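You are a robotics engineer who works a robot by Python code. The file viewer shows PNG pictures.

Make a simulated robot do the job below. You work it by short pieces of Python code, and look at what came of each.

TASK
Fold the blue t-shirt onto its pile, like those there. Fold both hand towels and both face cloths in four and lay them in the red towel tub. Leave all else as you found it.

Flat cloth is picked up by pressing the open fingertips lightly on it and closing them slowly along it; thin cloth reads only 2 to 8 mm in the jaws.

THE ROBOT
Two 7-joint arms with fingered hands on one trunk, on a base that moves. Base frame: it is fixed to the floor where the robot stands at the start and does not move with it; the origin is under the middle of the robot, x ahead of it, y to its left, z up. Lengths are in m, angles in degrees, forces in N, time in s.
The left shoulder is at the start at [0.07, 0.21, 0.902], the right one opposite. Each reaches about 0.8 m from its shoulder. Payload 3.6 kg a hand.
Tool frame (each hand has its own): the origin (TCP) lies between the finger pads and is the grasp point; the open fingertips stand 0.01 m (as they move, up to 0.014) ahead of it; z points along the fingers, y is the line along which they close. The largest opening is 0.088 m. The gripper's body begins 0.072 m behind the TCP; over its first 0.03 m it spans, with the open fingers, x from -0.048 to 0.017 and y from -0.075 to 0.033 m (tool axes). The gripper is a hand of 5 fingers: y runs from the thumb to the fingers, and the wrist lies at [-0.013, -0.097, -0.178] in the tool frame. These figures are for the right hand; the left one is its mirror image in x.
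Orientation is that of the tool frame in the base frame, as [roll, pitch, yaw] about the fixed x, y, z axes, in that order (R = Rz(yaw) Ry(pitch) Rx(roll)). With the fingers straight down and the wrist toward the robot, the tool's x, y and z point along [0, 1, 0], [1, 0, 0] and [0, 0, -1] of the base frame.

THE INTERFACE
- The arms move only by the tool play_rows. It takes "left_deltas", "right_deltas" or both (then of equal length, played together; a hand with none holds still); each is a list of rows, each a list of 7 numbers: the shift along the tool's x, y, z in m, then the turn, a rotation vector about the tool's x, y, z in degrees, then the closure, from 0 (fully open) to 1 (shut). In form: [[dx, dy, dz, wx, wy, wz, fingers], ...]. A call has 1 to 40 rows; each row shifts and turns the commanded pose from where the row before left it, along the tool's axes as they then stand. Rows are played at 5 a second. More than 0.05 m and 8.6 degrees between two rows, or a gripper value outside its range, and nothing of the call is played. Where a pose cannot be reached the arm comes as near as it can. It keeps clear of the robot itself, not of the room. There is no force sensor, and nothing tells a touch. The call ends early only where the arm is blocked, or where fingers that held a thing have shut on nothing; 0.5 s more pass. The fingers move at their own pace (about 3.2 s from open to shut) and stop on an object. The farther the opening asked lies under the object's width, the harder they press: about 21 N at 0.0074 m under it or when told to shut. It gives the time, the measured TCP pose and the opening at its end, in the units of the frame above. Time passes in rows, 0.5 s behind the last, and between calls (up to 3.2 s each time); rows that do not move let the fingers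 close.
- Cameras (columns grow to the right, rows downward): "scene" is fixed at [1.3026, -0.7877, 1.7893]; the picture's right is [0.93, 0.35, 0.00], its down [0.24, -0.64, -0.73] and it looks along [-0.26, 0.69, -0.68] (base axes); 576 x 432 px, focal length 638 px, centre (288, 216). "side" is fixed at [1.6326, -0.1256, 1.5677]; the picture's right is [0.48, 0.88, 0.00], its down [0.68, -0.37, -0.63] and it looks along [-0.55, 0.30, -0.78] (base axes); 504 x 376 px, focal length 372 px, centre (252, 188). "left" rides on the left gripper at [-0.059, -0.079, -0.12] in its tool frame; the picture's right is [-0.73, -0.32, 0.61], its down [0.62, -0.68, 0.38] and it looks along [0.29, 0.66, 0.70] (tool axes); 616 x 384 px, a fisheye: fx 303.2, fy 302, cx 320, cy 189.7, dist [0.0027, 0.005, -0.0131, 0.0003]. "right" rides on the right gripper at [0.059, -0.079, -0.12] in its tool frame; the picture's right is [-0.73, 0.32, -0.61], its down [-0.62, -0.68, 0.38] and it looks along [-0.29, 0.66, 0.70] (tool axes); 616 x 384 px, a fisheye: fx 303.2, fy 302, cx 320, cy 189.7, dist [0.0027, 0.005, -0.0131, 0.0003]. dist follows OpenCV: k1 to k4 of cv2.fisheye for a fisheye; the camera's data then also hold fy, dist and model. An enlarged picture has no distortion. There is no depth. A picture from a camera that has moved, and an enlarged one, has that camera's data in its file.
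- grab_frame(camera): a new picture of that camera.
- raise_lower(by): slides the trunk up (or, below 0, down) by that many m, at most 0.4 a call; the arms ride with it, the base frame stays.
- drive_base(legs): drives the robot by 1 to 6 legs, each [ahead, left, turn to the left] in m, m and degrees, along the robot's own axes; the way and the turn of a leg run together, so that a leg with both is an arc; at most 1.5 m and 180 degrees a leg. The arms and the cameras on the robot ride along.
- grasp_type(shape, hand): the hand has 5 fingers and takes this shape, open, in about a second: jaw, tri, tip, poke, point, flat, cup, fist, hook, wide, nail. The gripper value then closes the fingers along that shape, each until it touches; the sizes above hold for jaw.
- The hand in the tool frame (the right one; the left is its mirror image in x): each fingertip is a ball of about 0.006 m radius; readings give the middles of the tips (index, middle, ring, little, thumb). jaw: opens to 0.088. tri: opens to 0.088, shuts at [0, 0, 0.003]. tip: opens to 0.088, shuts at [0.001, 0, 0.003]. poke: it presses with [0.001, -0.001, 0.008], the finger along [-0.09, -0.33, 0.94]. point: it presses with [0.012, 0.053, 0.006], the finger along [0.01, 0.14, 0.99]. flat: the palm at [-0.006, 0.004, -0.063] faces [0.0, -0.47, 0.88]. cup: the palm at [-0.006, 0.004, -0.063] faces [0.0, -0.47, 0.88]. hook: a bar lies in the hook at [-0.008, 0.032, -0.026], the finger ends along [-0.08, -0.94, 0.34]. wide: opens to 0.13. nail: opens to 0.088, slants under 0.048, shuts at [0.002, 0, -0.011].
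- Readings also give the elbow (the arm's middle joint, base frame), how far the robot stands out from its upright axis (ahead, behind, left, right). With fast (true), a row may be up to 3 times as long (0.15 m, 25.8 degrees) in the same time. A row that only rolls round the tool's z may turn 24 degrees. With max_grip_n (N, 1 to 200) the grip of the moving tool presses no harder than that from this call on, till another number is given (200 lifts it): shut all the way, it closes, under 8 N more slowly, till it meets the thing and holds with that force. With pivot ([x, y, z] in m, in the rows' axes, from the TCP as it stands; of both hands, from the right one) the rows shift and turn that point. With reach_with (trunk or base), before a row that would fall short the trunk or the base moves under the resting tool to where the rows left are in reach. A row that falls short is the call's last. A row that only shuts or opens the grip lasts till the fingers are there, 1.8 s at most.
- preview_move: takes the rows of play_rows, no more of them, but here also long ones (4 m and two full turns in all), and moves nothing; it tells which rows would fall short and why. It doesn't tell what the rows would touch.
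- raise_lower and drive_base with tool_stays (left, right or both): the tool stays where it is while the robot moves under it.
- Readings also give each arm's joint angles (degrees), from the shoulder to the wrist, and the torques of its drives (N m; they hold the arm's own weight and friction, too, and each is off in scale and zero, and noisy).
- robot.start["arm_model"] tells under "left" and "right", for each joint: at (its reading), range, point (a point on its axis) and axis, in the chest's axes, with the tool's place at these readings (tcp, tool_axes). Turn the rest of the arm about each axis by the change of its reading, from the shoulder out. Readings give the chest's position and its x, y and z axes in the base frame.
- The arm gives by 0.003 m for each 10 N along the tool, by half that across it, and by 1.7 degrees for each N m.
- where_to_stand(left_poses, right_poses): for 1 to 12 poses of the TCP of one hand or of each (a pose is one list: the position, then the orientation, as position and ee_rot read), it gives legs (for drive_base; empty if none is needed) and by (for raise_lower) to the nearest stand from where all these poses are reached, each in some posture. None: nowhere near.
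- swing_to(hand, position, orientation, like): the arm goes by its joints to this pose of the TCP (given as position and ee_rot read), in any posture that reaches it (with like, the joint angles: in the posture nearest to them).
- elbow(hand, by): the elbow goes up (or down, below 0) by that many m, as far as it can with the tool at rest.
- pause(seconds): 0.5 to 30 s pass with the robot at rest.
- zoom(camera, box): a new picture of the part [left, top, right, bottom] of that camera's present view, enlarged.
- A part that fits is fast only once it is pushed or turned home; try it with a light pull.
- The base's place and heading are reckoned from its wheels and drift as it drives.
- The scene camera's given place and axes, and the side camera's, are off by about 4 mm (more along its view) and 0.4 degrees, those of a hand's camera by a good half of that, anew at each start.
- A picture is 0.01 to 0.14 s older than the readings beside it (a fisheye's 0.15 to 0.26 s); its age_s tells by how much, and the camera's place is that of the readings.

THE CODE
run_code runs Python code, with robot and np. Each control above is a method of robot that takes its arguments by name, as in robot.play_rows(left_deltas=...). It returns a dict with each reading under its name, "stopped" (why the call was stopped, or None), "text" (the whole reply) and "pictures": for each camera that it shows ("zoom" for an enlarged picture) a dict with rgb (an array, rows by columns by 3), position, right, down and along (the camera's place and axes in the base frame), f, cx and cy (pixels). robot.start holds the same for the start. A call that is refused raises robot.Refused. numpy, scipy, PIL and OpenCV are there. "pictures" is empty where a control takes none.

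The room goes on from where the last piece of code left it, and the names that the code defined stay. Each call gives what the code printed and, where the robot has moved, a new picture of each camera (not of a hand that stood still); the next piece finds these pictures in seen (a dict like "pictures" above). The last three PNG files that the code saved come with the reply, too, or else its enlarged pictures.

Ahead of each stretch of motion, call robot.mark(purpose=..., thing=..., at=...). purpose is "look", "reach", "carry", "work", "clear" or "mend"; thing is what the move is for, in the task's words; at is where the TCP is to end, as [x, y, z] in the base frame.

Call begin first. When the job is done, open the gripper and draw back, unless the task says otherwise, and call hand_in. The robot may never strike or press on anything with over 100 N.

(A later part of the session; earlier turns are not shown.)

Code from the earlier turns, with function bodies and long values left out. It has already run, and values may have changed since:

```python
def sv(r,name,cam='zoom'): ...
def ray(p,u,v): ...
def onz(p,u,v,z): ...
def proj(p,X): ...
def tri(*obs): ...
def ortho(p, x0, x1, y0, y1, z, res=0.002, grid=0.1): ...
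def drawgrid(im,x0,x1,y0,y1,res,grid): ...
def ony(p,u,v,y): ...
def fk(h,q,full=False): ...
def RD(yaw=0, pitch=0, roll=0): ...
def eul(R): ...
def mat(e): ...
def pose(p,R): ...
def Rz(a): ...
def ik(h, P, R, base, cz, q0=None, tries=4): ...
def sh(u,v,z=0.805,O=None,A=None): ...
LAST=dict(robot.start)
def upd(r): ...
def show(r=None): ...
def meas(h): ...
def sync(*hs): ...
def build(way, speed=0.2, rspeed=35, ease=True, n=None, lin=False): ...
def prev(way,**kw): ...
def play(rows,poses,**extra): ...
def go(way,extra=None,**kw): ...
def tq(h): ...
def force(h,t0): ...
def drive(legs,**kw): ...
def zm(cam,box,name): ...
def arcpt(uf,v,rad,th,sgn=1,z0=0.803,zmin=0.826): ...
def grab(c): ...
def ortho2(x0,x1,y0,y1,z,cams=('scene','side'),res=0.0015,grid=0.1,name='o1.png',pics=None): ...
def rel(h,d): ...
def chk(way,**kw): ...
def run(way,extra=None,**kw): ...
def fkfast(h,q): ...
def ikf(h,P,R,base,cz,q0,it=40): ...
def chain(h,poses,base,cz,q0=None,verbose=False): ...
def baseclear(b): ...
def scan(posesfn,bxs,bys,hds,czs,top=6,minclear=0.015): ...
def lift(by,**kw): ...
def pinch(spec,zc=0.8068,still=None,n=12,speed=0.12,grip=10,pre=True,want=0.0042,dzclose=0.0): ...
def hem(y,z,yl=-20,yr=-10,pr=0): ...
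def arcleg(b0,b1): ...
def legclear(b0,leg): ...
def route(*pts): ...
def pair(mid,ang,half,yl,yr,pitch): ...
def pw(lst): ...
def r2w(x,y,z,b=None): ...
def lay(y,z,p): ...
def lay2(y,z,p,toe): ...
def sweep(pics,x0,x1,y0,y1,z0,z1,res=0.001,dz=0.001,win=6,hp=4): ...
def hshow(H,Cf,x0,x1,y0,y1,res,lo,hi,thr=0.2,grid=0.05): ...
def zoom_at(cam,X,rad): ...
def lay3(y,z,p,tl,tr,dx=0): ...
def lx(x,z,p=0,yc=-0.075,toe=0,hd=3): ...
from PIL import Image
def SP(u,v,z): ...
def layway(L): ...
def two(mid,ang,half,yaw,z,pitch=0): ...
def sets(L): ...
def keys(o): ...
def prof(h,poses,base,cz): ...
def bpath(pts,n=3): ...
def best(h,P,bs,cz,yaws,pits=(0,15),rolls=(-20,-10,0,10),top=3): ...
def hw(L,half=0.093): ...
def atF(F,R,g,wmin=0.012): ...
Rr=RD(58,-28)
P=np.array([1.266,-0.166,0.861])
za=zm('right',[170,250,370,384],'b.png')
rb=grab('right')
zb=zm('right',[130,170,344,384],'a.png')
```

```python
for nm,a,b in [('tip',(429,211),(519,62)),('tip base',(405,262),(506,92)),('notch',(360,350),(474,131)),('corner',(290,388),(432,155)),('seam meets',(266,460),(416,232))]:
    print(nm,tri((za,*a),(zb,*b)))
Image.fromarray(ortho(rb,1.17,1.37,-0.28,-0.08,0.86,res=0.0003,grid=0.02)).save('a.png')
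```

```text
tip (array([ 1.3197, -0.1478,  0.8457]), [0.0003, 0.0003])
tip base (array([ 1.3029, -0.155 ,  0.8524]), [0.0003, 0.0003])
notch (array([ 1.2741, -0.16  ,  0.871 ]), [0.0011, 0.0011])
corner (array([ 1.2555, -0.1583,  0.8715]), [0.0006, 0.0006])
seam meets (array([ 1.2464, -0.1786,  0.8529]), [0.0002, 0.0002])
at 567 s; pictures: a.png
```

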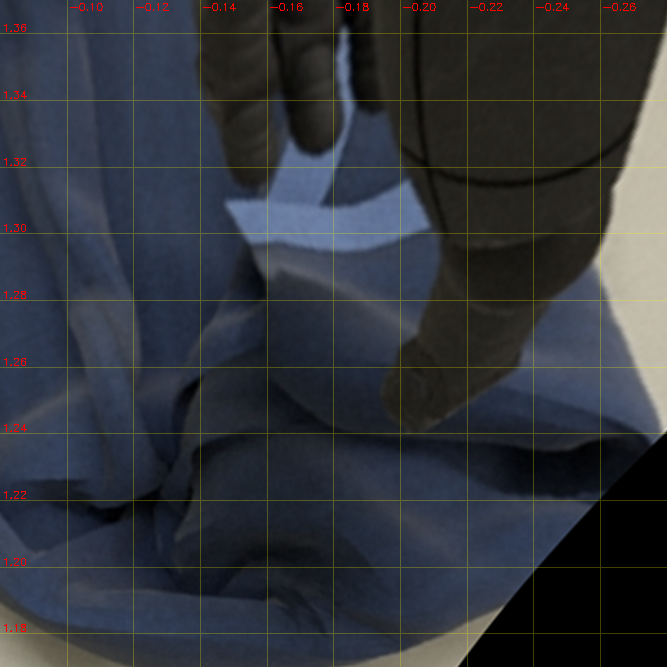

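```python
run({'right':[((1.263,-0.181,0.895),RD(20,0),0.42),((1.263,-0.181,0.856),None,None)]},speed=0.08)
zm('right',[190,150,400,360],'b.png')
go({'right':[((1.263,-0.181,0.856),None,1.0)]},n=11,ease=False,extra={'max_grip_n':13})
zm('right',[190,150,400,360],'a.png'); print(LAST['right_fingertips'])
```

```text
t 569.0 err mm {'right': [-0.3, -0.4, -0.0]} w 0.0433 0.0503
t 572.6 err mm {'right': [-0.1, -0.4, 0.0]} w 0.0433 0.0109
[[0.0058, 0.0126, 0.0035], [-0.0095, 0.0108, 0.0023], [-0.0226, 0.0098, 0.0005], [-0.0357, 0.0091, -0.0108], [0.0022, -0.0034, -0.0001]]
at 573 s; pictures: scene, right, side, b.png, a.png
```

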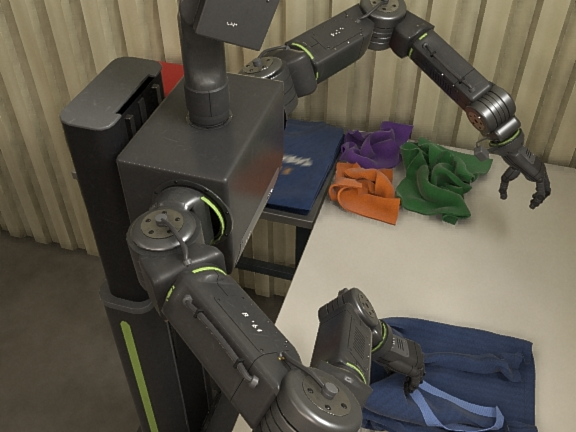

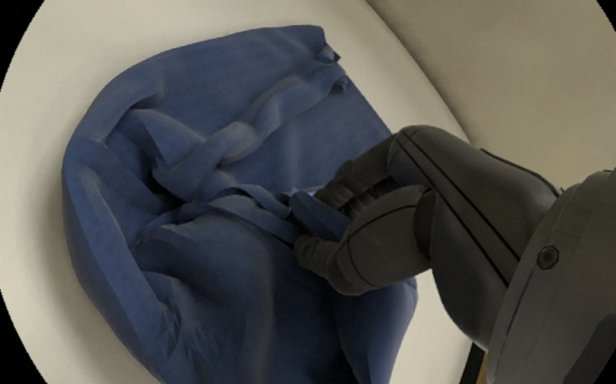

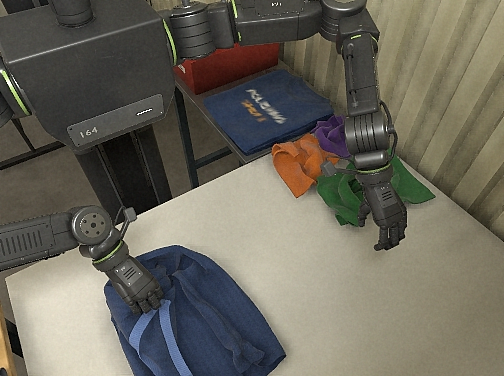

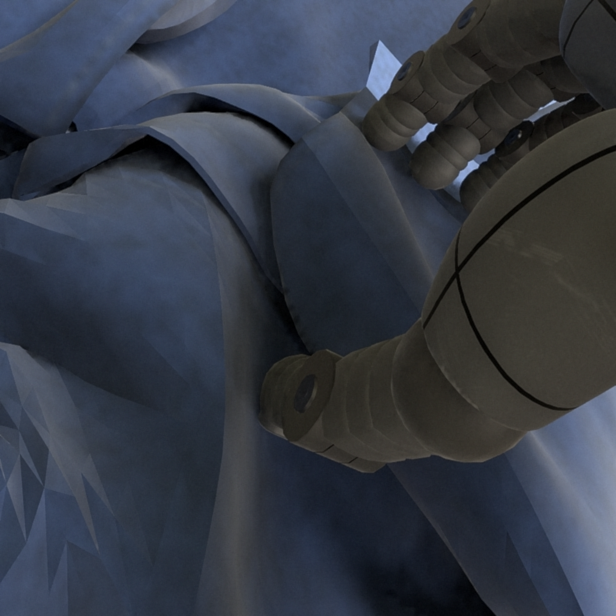

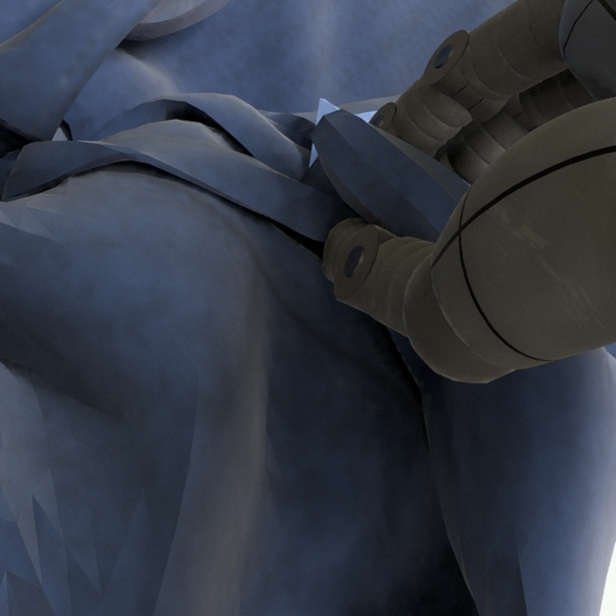

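```python
b=np.array(LAST['robot x, y, heading'])
print([(y,round(ikf('right',np.array([1.465,-0.025,0.835]),RD(y),b,1.172,np.array(LAST['right_joint angles']))[2])) for y in [-10,-20,-30,-40]])
try:
    run({'right':[((1.268,-0.165,0.895),RD(17,0),None),((1.31,-0.075,0.945),RD(2,0),None),((1.38,-0.03,0.925),RD(-10,0),None)]},speed=0.1)
except RuntimeError as e: print(e)
zm('side',[100,200,295,376],'a.png')
```

```text
[(-10, 19), (-20, 14), (-30, 10), (-40, 6)]
t 576.3 err mm {'right': [-0.2, -0.6, 0.1]} w 0.0433 0.0078
at 577 s; pictures: scene, right, side, a.png
```

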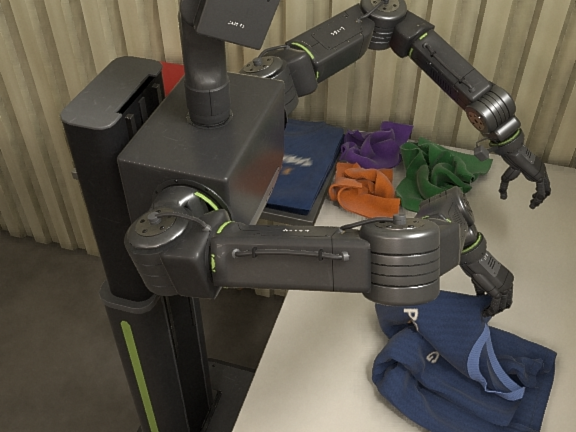

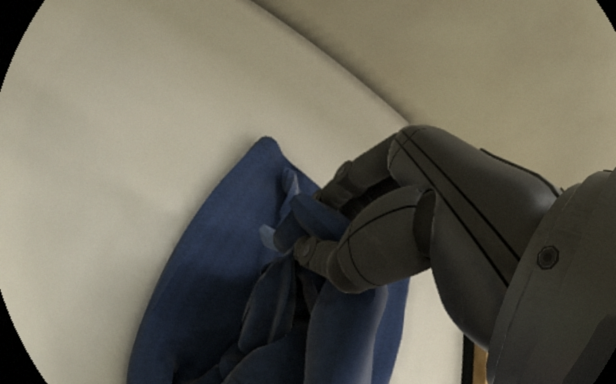

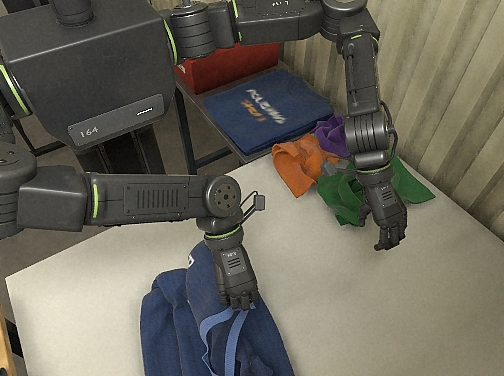

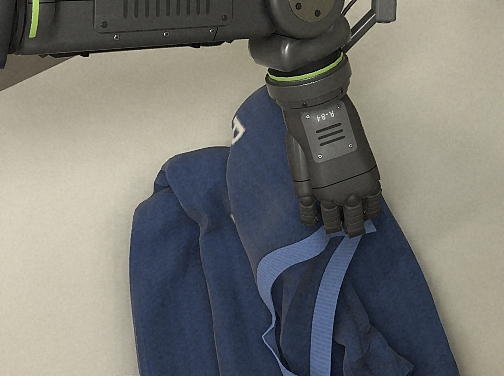

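```python
ortho2(1.1,1.62,-0.3,0.15,0.815,name='c.png',res=0.0007,grid=0.05)
zm('scene',[360,275,570,432],'a.png'); Image.fromarray(grab('left')['rgb']).resize((1232,768)).save('b.png')
```

```text
at 577 s; pictures: c.png, a.png, b.png
```

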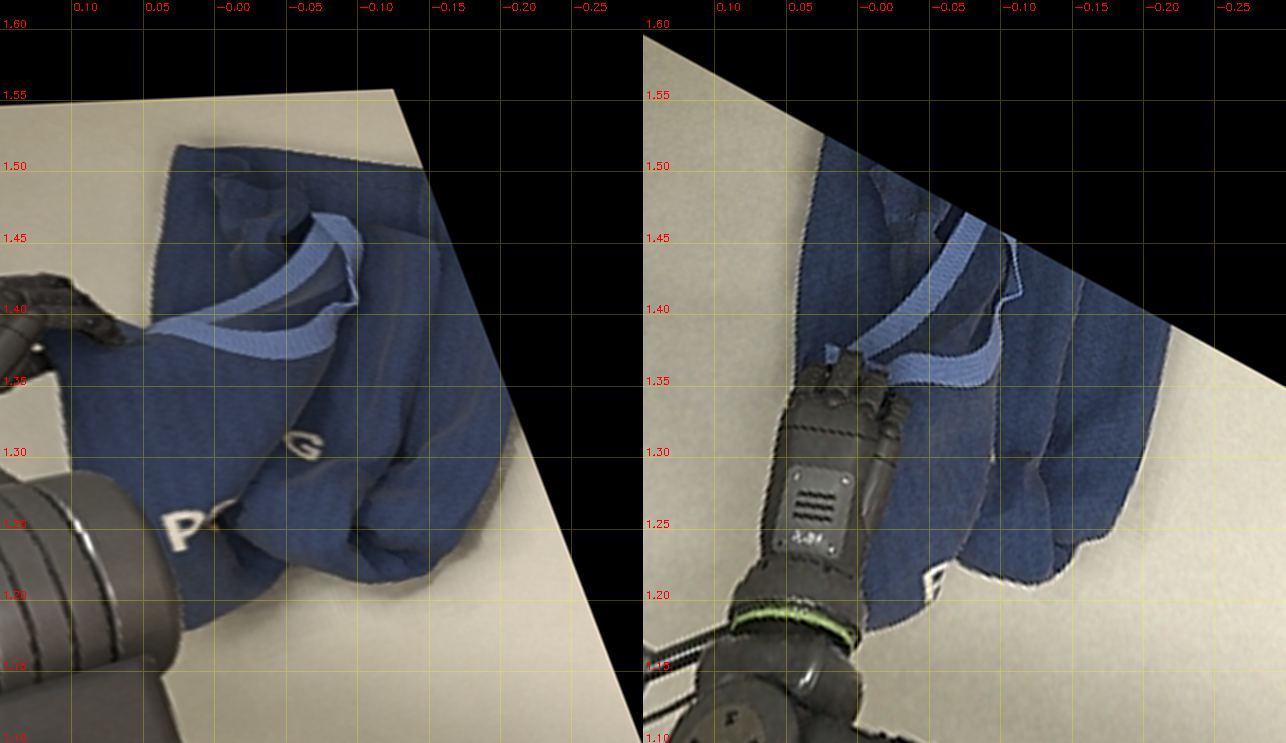

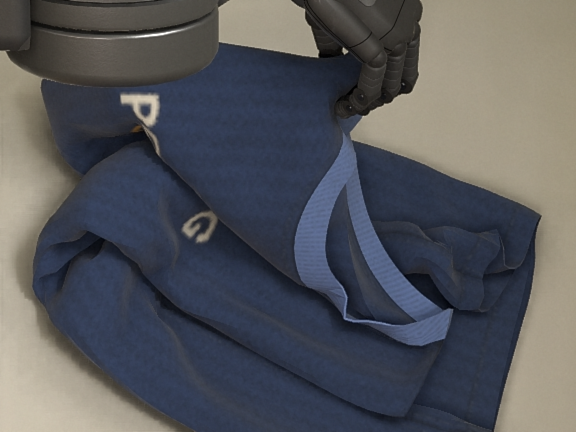

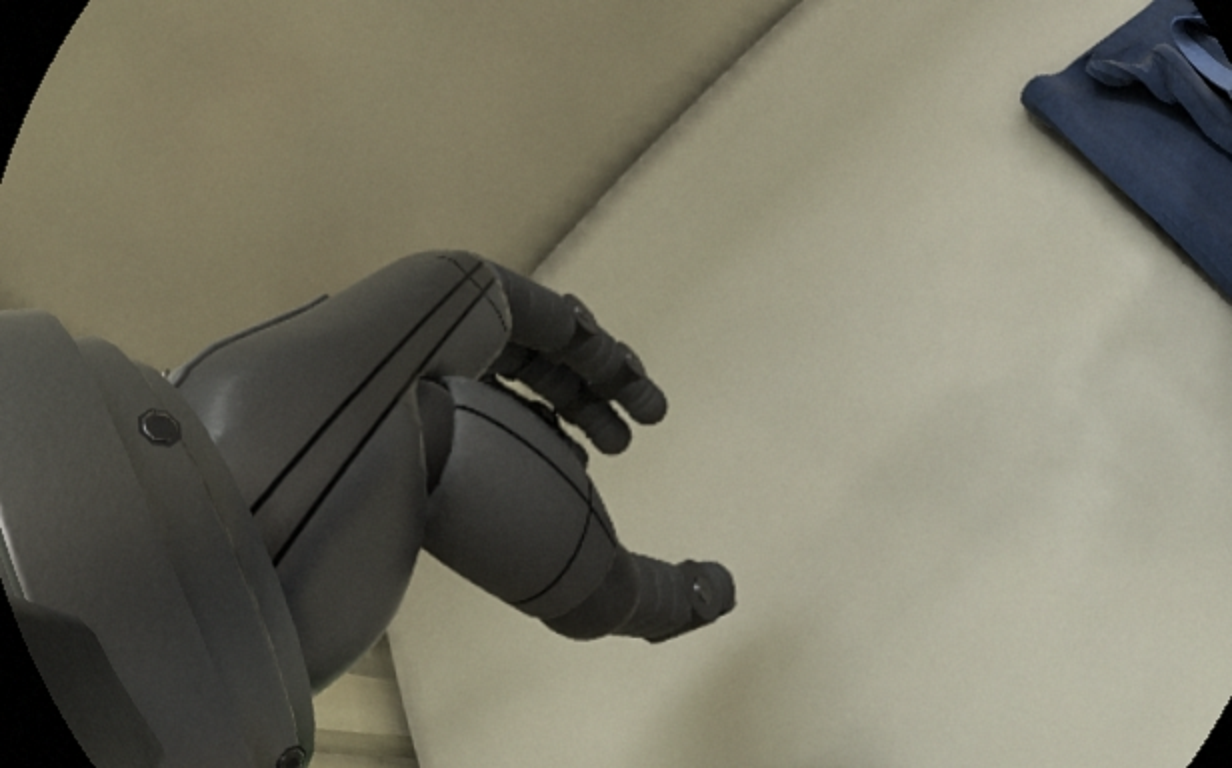

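```python
robot.mark(purpose='look',thing='blue t-shirt',at=[1.42,0.2,0.91])
run({'left':[((1.42,0.2,0.91),RD(-55,15),None)]},speed=0.12,rspeed=40)
l=grab('left'); print(proj(l,(1.36,-0.04,0.87)))
u,v=proj(l,(1.36,-0.05,0.86))
zm('left',[int(max(u-130,0)),int(max(v-110,0)),int(min(u+130,616)),int(min(v+110,384))],'a.png'); zm('right',[200,130,440,384],'b.png')
```

```text
t 579.6 err mm {'left': [-0.3, -1.4, -0.1]} w 0.0433 0.0078
[463.4596  33.7679]
at 580 s; pictures: scene, left, side, a.png, b.png
```

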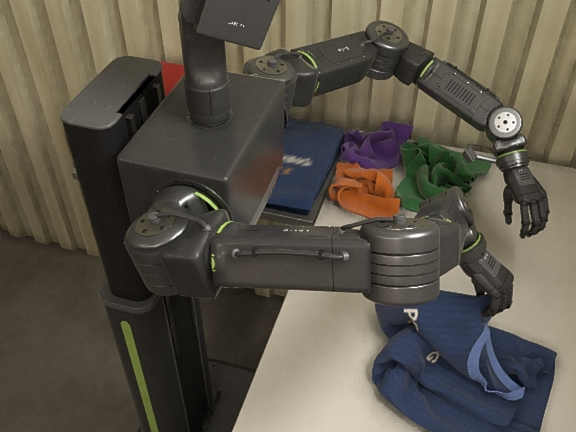

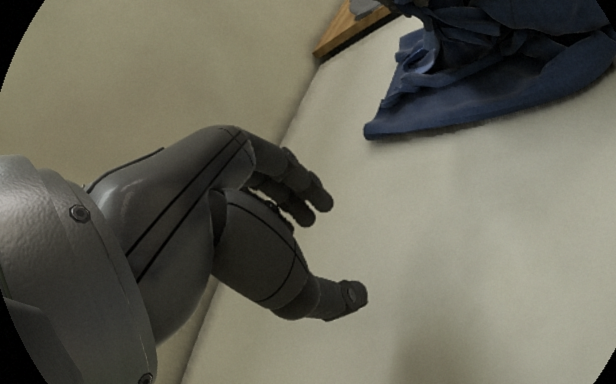

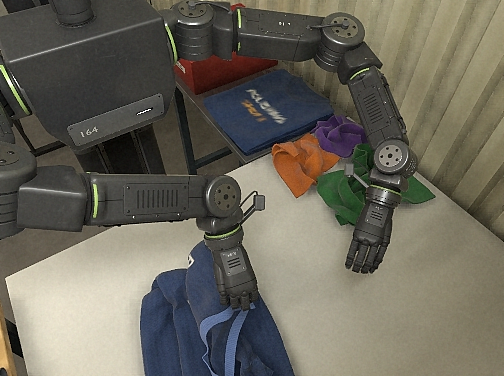

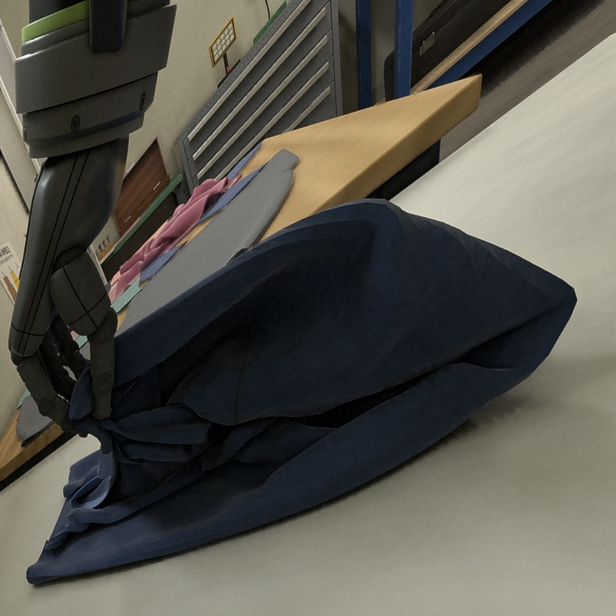

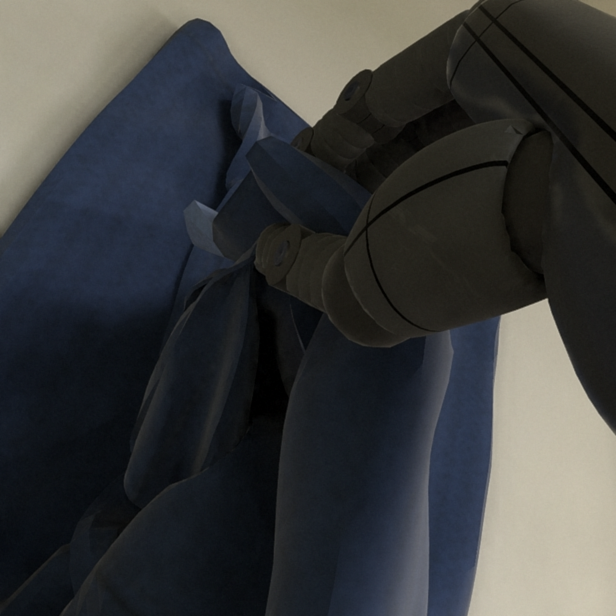

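```python
robot.mark(purpose='mend',thing='blue t-shirt, hem corner',at=[1.49,0.0,0.81])
run({'right':[((1.33,-0.12,0.945),RD(-12,0),None),((1.29,-0.24,0.95),RD(-15,0),None)],'left':[((1.45,0.13,0.91),RD(-55,8),None),((1.48,0.04,0.885),RD(-55,0),0.47)]},speed=0.11)
l=grab('left'); Image.fromarray(ortho(l,1.35,1.6,-0.15,0.1,0.81,res=0.0003,grid=0.02)).save('a.png')
b=np.array(LAST['robot x, y, heading'])
print([(y,round(ikf('left',np.array([1.485,0.0,0.81]),RD(y),b,1.172,np.array(LAST['left_joint angles']))[2])) for y in [-50,-60,-70,-80]])
```

```text
t 583.0 err mm {'right': [-0.5, -1.5, -0.3], 'left': [0.1, -3.0, 0.0]} w 0.046 0.0078
[(-50, 42), (-60, 38), (-70, 30), (-80, 19)]
at 583 s; pictures: scene, right, left, side, a.png
```

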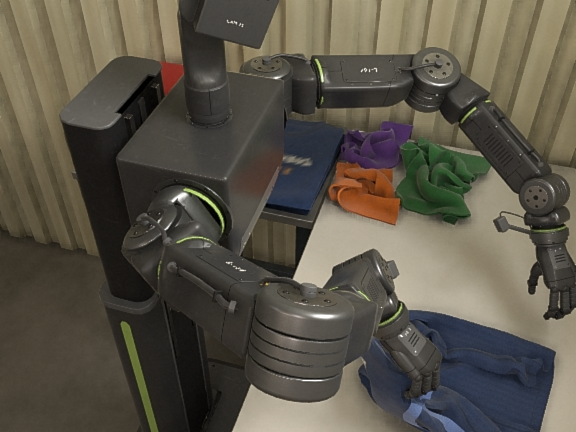

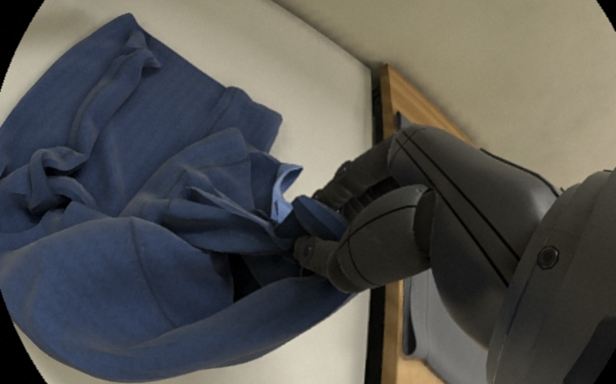

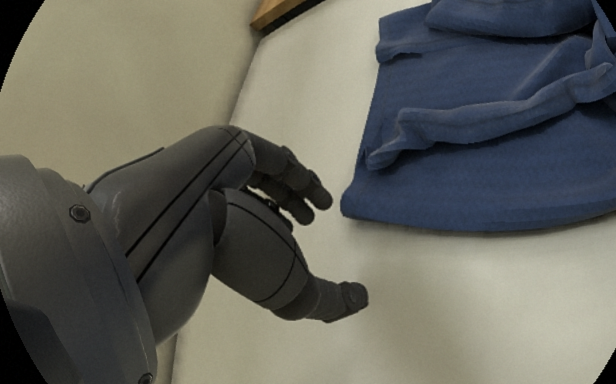

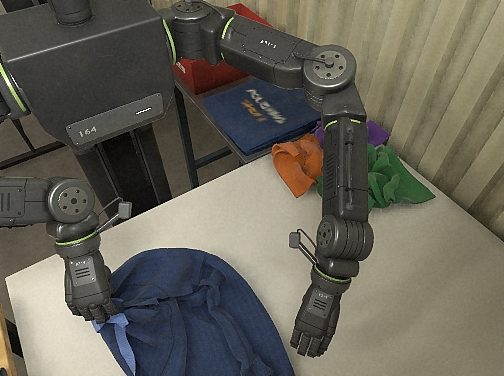

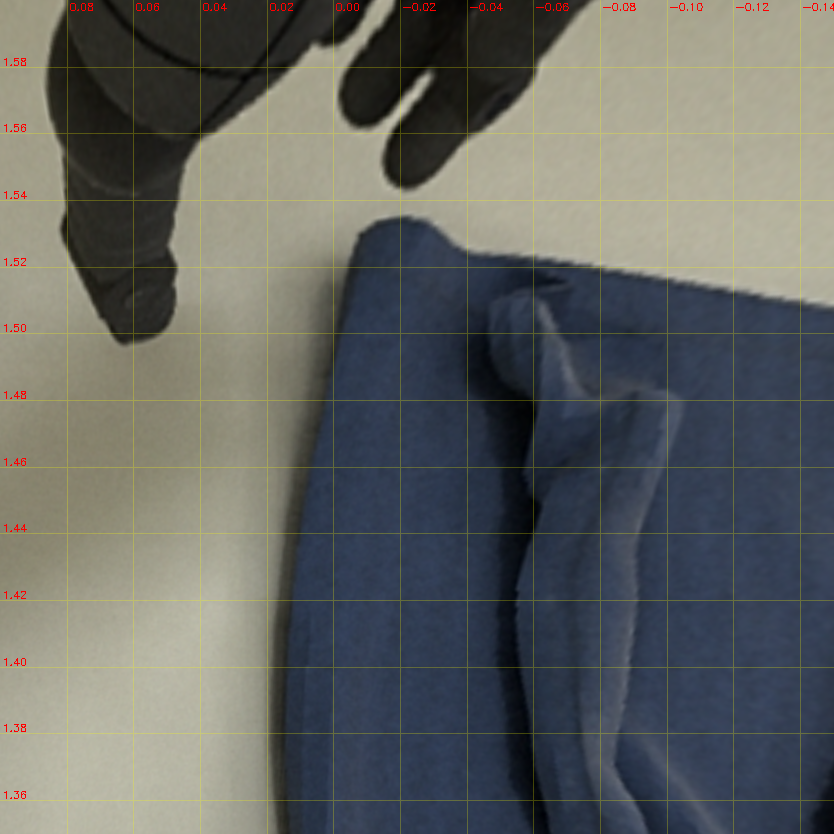

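```python
Rl=RD(-80,3); F=np.array([1.497,-0.037])
run({'left':[(atF((*F,0.86),Rl,0.48),Rl,0.48),(atF((*F,0.822),Rl,0.48),Rl,0.48)]},speed=0.1)
T0=tq('left')
go({'left':[(atF((*F,0.8055),Rl,0.48),None,None)]},n=3,ease=False); print(force('left',T0),LAST['left_fingertips'])
zm('left',[250,130,480,360],'b.png')
go({'left':[(atF((*F,0.8055),Rl,1.0),None,1.0)]},n=11,ease=False,extra={'max_grip_n':14}); print(force('left',T0),LAST['left_fingertips'])
zm('left',[250,130,480,360],'a.png')
```

```text
t 585.3 err mm {'left': [0.3, -1.6, -0.1]} w 0.0456 0.0078
t 586.4 err mm {'left': [0.9, -2.2, 4.2]} w 0.0456 0.0078
[-0.4  0.4  8.8] [[-0.0052, 0.0284, 0.0023], [0.0084, 0.029, 0.0031], [0.0243, 0.0295, 0.0003], [0.0346, 0.0309, -0.0105], [-0.0005, -0.03, 0.0019]]
t 589.3 err mm {'left': [0.9, -1.3, 3.5]} w 0.0105 0.0078
[-0.5  1.7  8.7] [[-0.0049, 0.0096, 0.0023], [0.0099, 0.0086, 0.0012], [0.024, 0.0053, -0.0002], [0.0356, 0.0084, -0.0103], [0.0002, -0.003, -0.0008]]
at 590 s; pictures: scene, left, side, b.png, a.png
```

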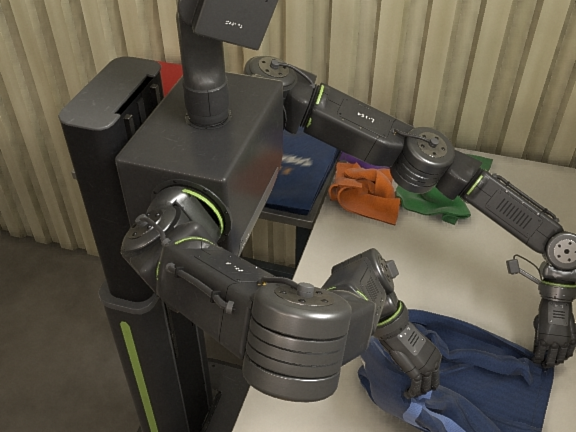

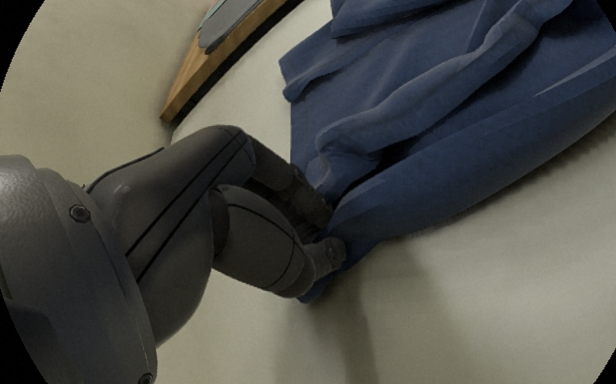

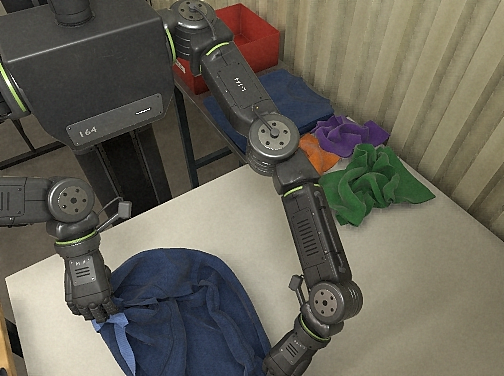

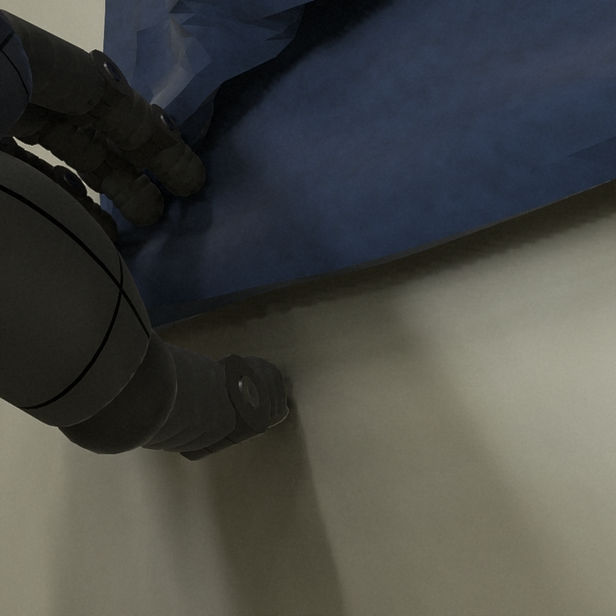

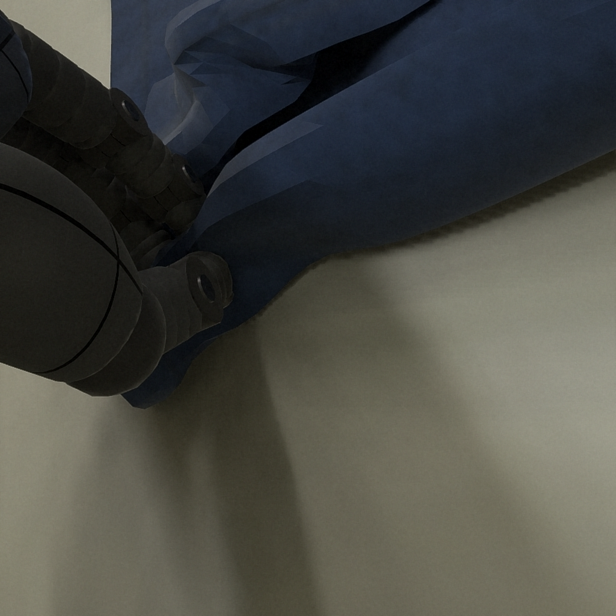

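```python
robot.mark(purpose='mend',thing='blue t-shirt',at=[1.3,-0.36,0.95])
try:
    run({'left':[((1.495,-0.02,0.85),RD(-75,0),None),((1.47,0.07,0.93),RD(-45,0),None),((1.41,0.19,0.99),RD(-10,0),None)],
         'right':[((1.29,-0.25,0.95),None,None),((1.29,-0.30,0.97),RD(-25,0),None),((1.30,-0.35,0.99),RD(-40,0),None)]},speed=0.12)
except RuntimeError as e: print(e)
zm('left',[250,130,480,360],'a.png')
```

```text
t 593.3 err mm {'left': [-0.9, -1.3, 0.8], 'right': [-0.5, -1.0, -0.8]} w 0.0062 0.0074
at 594 s; pictures: scene, right, left, side, a.png
```

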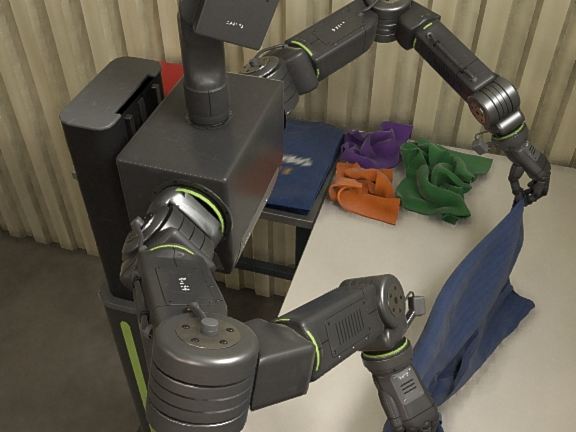

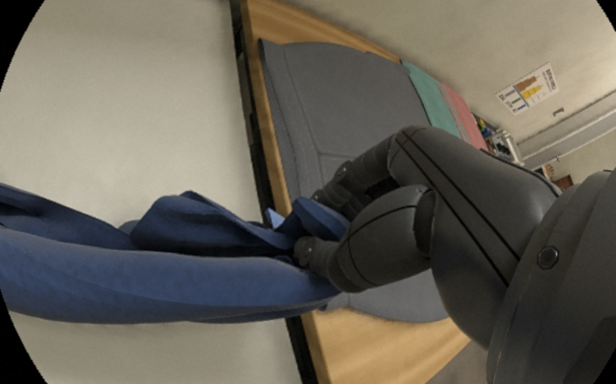

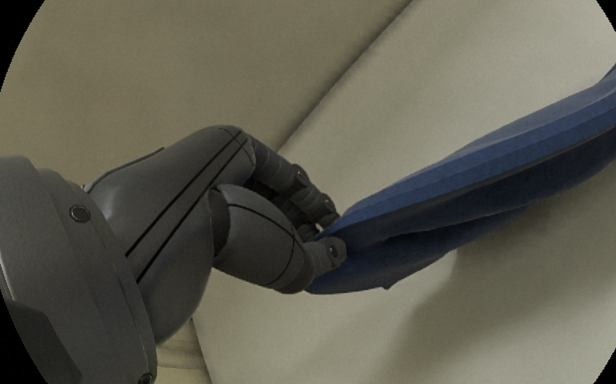

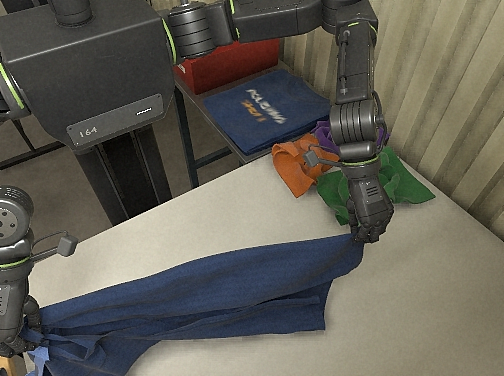

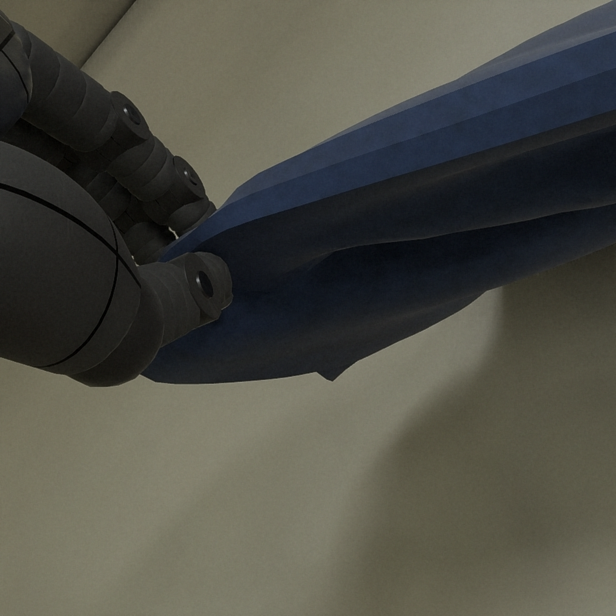

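```python
run({'right':[((1.28,-0.345,0.91),RD(-45,-3),None),((1.235,-0.335,0.84),RD(-50,-8),None)],'left':[((1.38,0.2,0.93),RD(-5,0),None),((1.34,0.215,0.87),RD(0,0),None)]},speed=0.11)
r=grab('right')
run({'right':[((1.232,-0.333,0.838),None,0.55)]},n=7,ease=False)
run({'right':[((1.228,-0.33,0.88),None,None),((1.22,-0.32,0.93),RD(-15,-12),0.45)]},speed=0.12)
Image.fromarray(r['rgb']).resize((1232,768)).save('b.png')
zr0=zm('right',[100,110,374,384],'a.png'); zsi=zm('side',[20,230,215,376],'c.png')
```

```text
t 596.8 err mm {'right': [-0.7, -1.1, -0.1], 'left': [-1.2, -1.3, 0.4]} w 0.0043 0.0074
t 599.8 err mm {'right': [-0.5, -0.7, -0.2]} w 0.0043 0.0394
right hand would fall short: row 5, 6, 7 (row 5: joint 3, 4 at its end (1 is at the shoulder); short by 0.005 m and 2.0 degrees; the last pose is in reach with the trunk moved by 0.05 m; with reach_with the robot looks for a place from which the rows are in reach)
right fingertips at the last pose, as now bent (base frame): [[1.245, -0.322, 0.921], [1.24, -0.336, 0.921], [1.238, -0.349, 0.923], [1.239, -0.363, 0.933], [1.194, -0.314, 0.933]]
Traceback (most recent call last):
  File "code182", line 4, in <module>
    run({'right':[((1.228,-0.33,0.88),None,None),((1.22,-0.32,0.93),RD(-15,-12),0.45)]},speed=0.12)
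    ~~~^^^^^^^^^^^^^^^^^^^^^^^^^^^^^^^^^^^^^^^^^^^^^^^^^^^^^^^^^^^^^^^^^^^^^^^^^^^^^^^^^^^^^^^^^^^^
  File "code29", line 15, in run
    if not ok: raise RuntimeError('not in reach')
               ^^^^^^^^^^^^^^^^^^^^^^^^^^^^^^^^^^
RuntimeError: not in reach
at 600 s; pictures: scene, right, left, side
```

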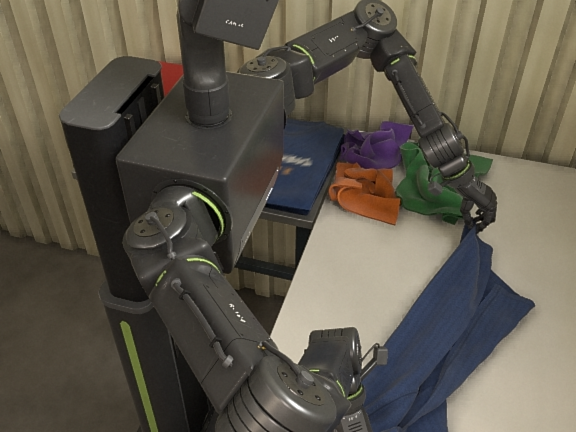

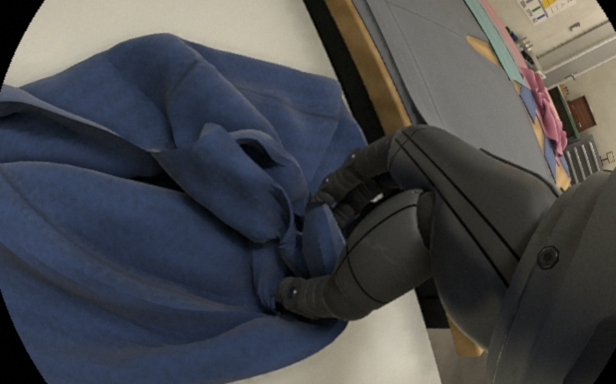

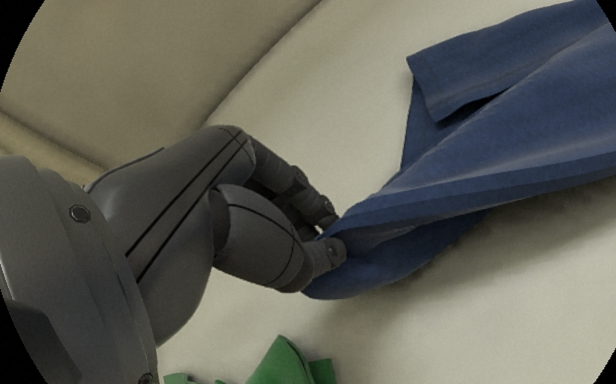

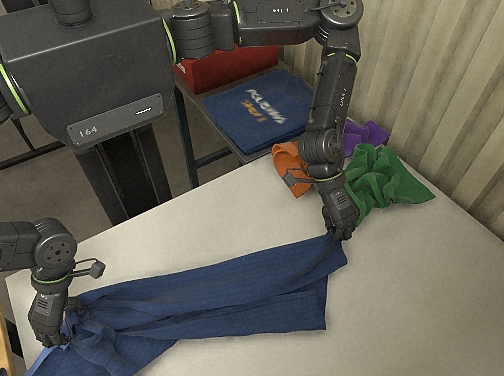

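```python
run({'right':[((1.232,-0.333,0.875),None,None),((1.24,-0.335,0.915),RD(-35,-14),0.45)]},speed=0.12)
zr0=zm('right',[120,130,374,384],'a.png'); zsi=zm('side',[20,250,190,376],'c.png')
Image.fromarray(ortho(grab('right'),1.12,1.47,-0.45,-0.1,0.82,res=0.0004,grid=0.05)).save('b.png')
```

```text
t 601.6 err mm {'right': [-0.6, -0.9, -0.3]} w 0.0043 0.0468
at 602 s; pictures: scene, right, side, a.png, c.png, b.png
```

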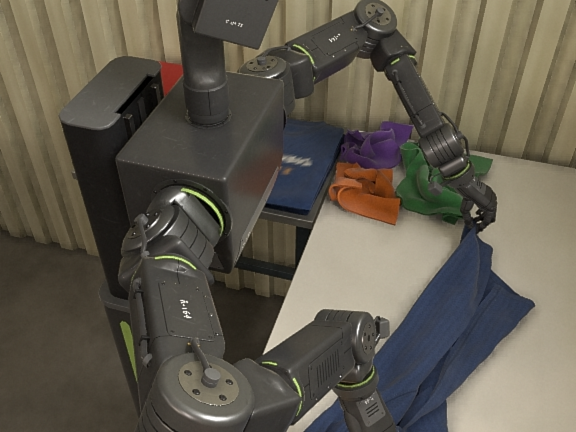

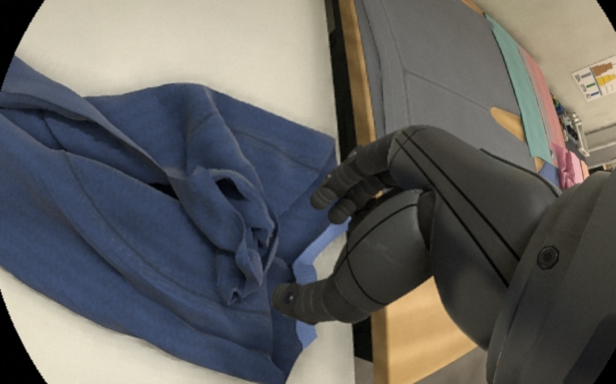

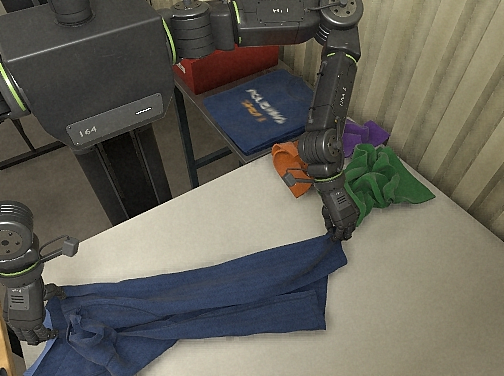

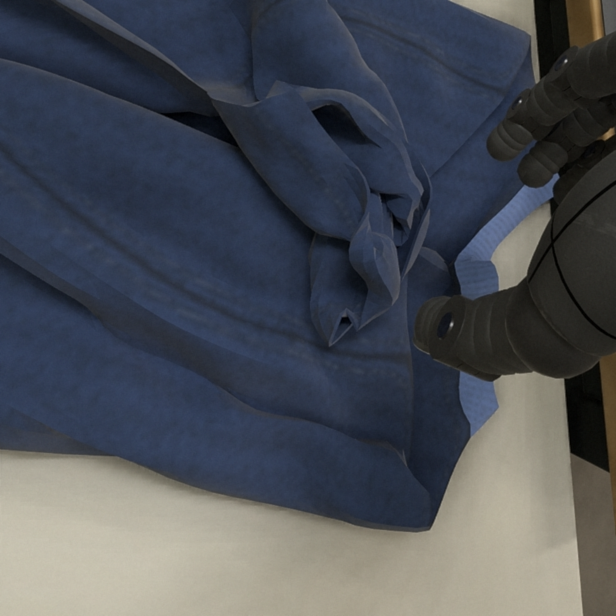

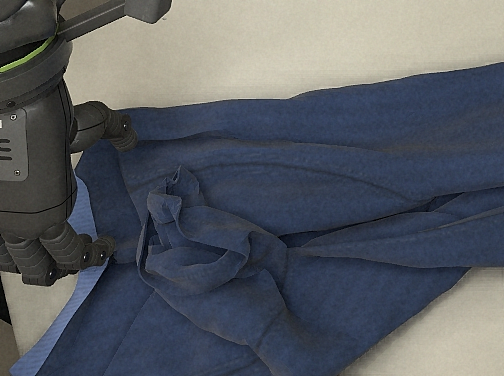

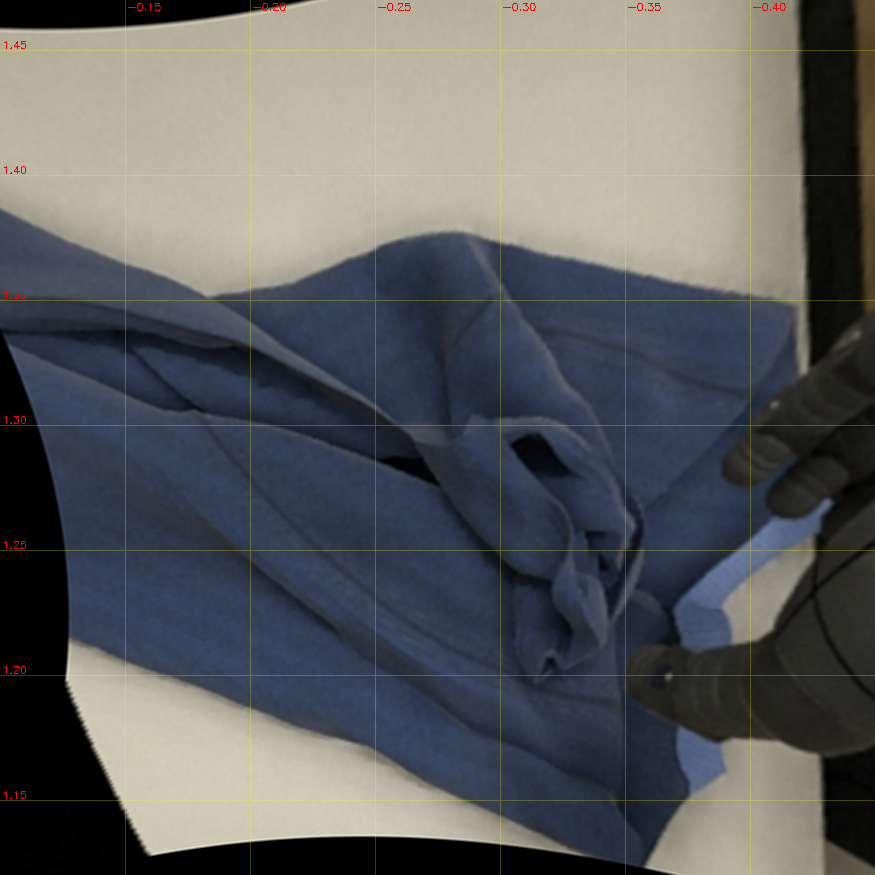

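```python
robot.mark(purpose='reach',thing='blue t-shirt, left shoulder',at=[1.165,-0.32,0.81])
drive([[-0.11,0,0]],tool_stays='left')
Rr=RD(-22,5); F=np.array([1.177,-0.326])
run({'right':[(atF((*F,0.865),Rr,0.46),Rr,0.46),(atF((*F,0.825),Rr,0.46),Rr,0.46)]},speed=0.1)
T0=tq('right')
go({'right':[(atF((*F,0.805),Rr,0.46),None,None)]},n=3,ease=False); print(force('right',T0),LAST['right_fingertips'])
zm('right',[170,140,400,370],'b.png')
W={'right':[(atF((*F,0.805),RD(-22,p),g),RD(-22,p),g) for p,g in [(8,0.68),(12,1.0)]]}
run(W,n=11,ease=False,extra={'max_grip_n':14}); print(force('right',T0),LAST['right_fingertips'])
zm('right',[170,140,400,370],'a.png')
```

```text
drive -> [0.7496, -0.1045, 2.1] t 604.6 stopped None w 0.0043 0.0468
t 606.9 err mm {'right': [1.0, -0.5, 0.2]} w 0.0043 0.0468
t 608.3 err mm {'right': [-0.4, 1.1, 6.6]} w 0.0043 0.048
[ 0.1  1.1 14.1] [[0.0045, 0.03, 0.0039], [-0.0085, 0.0298, 0.0025], [-0.0225, 0.0306, 0.0011], [-0.0346, 0.0321, -0.01], [-0.0001, -0.0298, 0.0017]]
t 611.0 err mm {'right': [1.6, 2.5, 4.8]} w 0.0043 0.0125
[-1.5  1.1  9.9] [[0.0044, 0.0112, 0.0022], [-0.0087, 0.0098, 0.002], [-0.0231, 0.0087, 0.0001], [-0.0359, 0.0094, -0.0095], [0.0011, -0.0038, 0.0002]]
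at 611 s; pictures: scene, right, side, b.png, a.png
```

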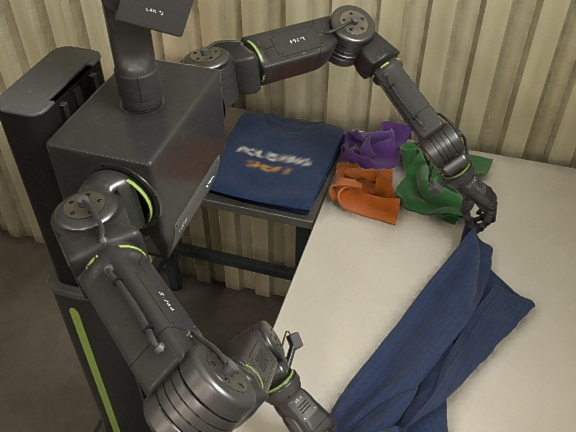

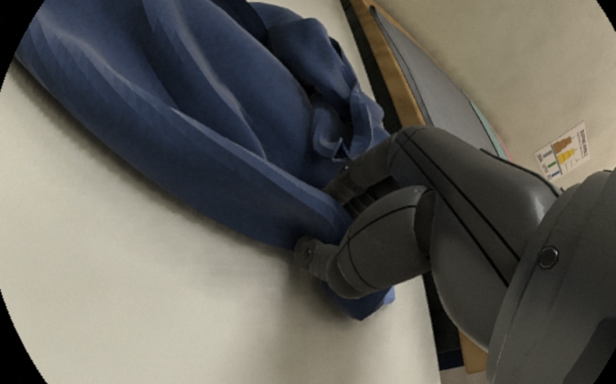

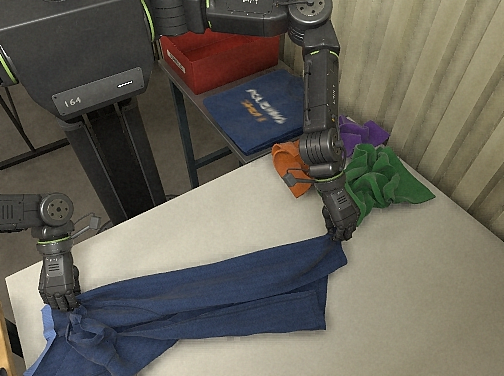

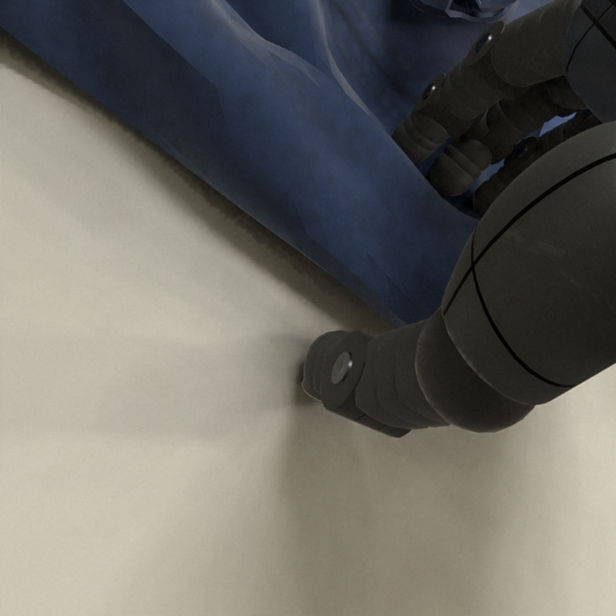

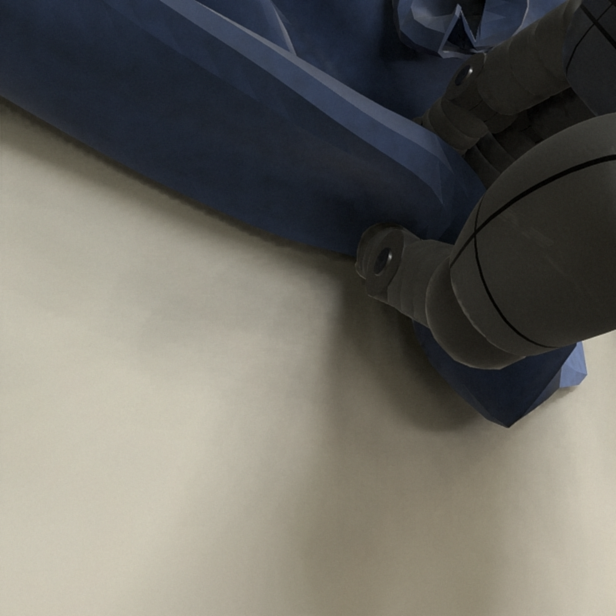

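```python
def lw(L):
    return {'right':[((1.155+d,-0.33-0.03*d,z),RD(yr,p),None) for d,z,p,yr,yl in L],'left':[((1.192+d,0.233-0.03*d,z),RD(yl,p),None) for d,z,p,yr,yl in L]}
b=np.array([0.9,-0.1,2.1])
W=lw([(0.54,1.37,45,0,0),(0.53,1.29,40,0,0),(0.45,1.16,25,0,0),(0.3,1.03,10,0,0),(0.17,0.9,0,0,0)])
for h in W: print(h,prof(h,[(p,R) for p,R,g in W[h]],b,1.172))
robot.mark(purpose='work',thing='blue t-shirt',at=[1.69,-0.346,1.37])
run({'right':[((1.175,-0.325,0.87),RD(-18,8),None),((1.27,-0.335,1.1),RD(-5,15),None),((1.47,-0.345,1.37),RD(0,38),None)],
     'left':[((1.335,0.213,0.9),None,None),((1.36,0.22,1.1),RD(0,15),None),((1.507,0.218,1.37),RD(0,38),None)]},speed=0.16)
```

```text
right [19, 35, 34, 21, 6]
left [-28, -9, 42, 31, 22]
t 616.8 err mm {'right': [37.1, -13.4, -21.3], 'left': [-1.9, -0.5, 0.5]} w 0.0043 0.0051
at 617 s; pictures: scene, right, left, side
```

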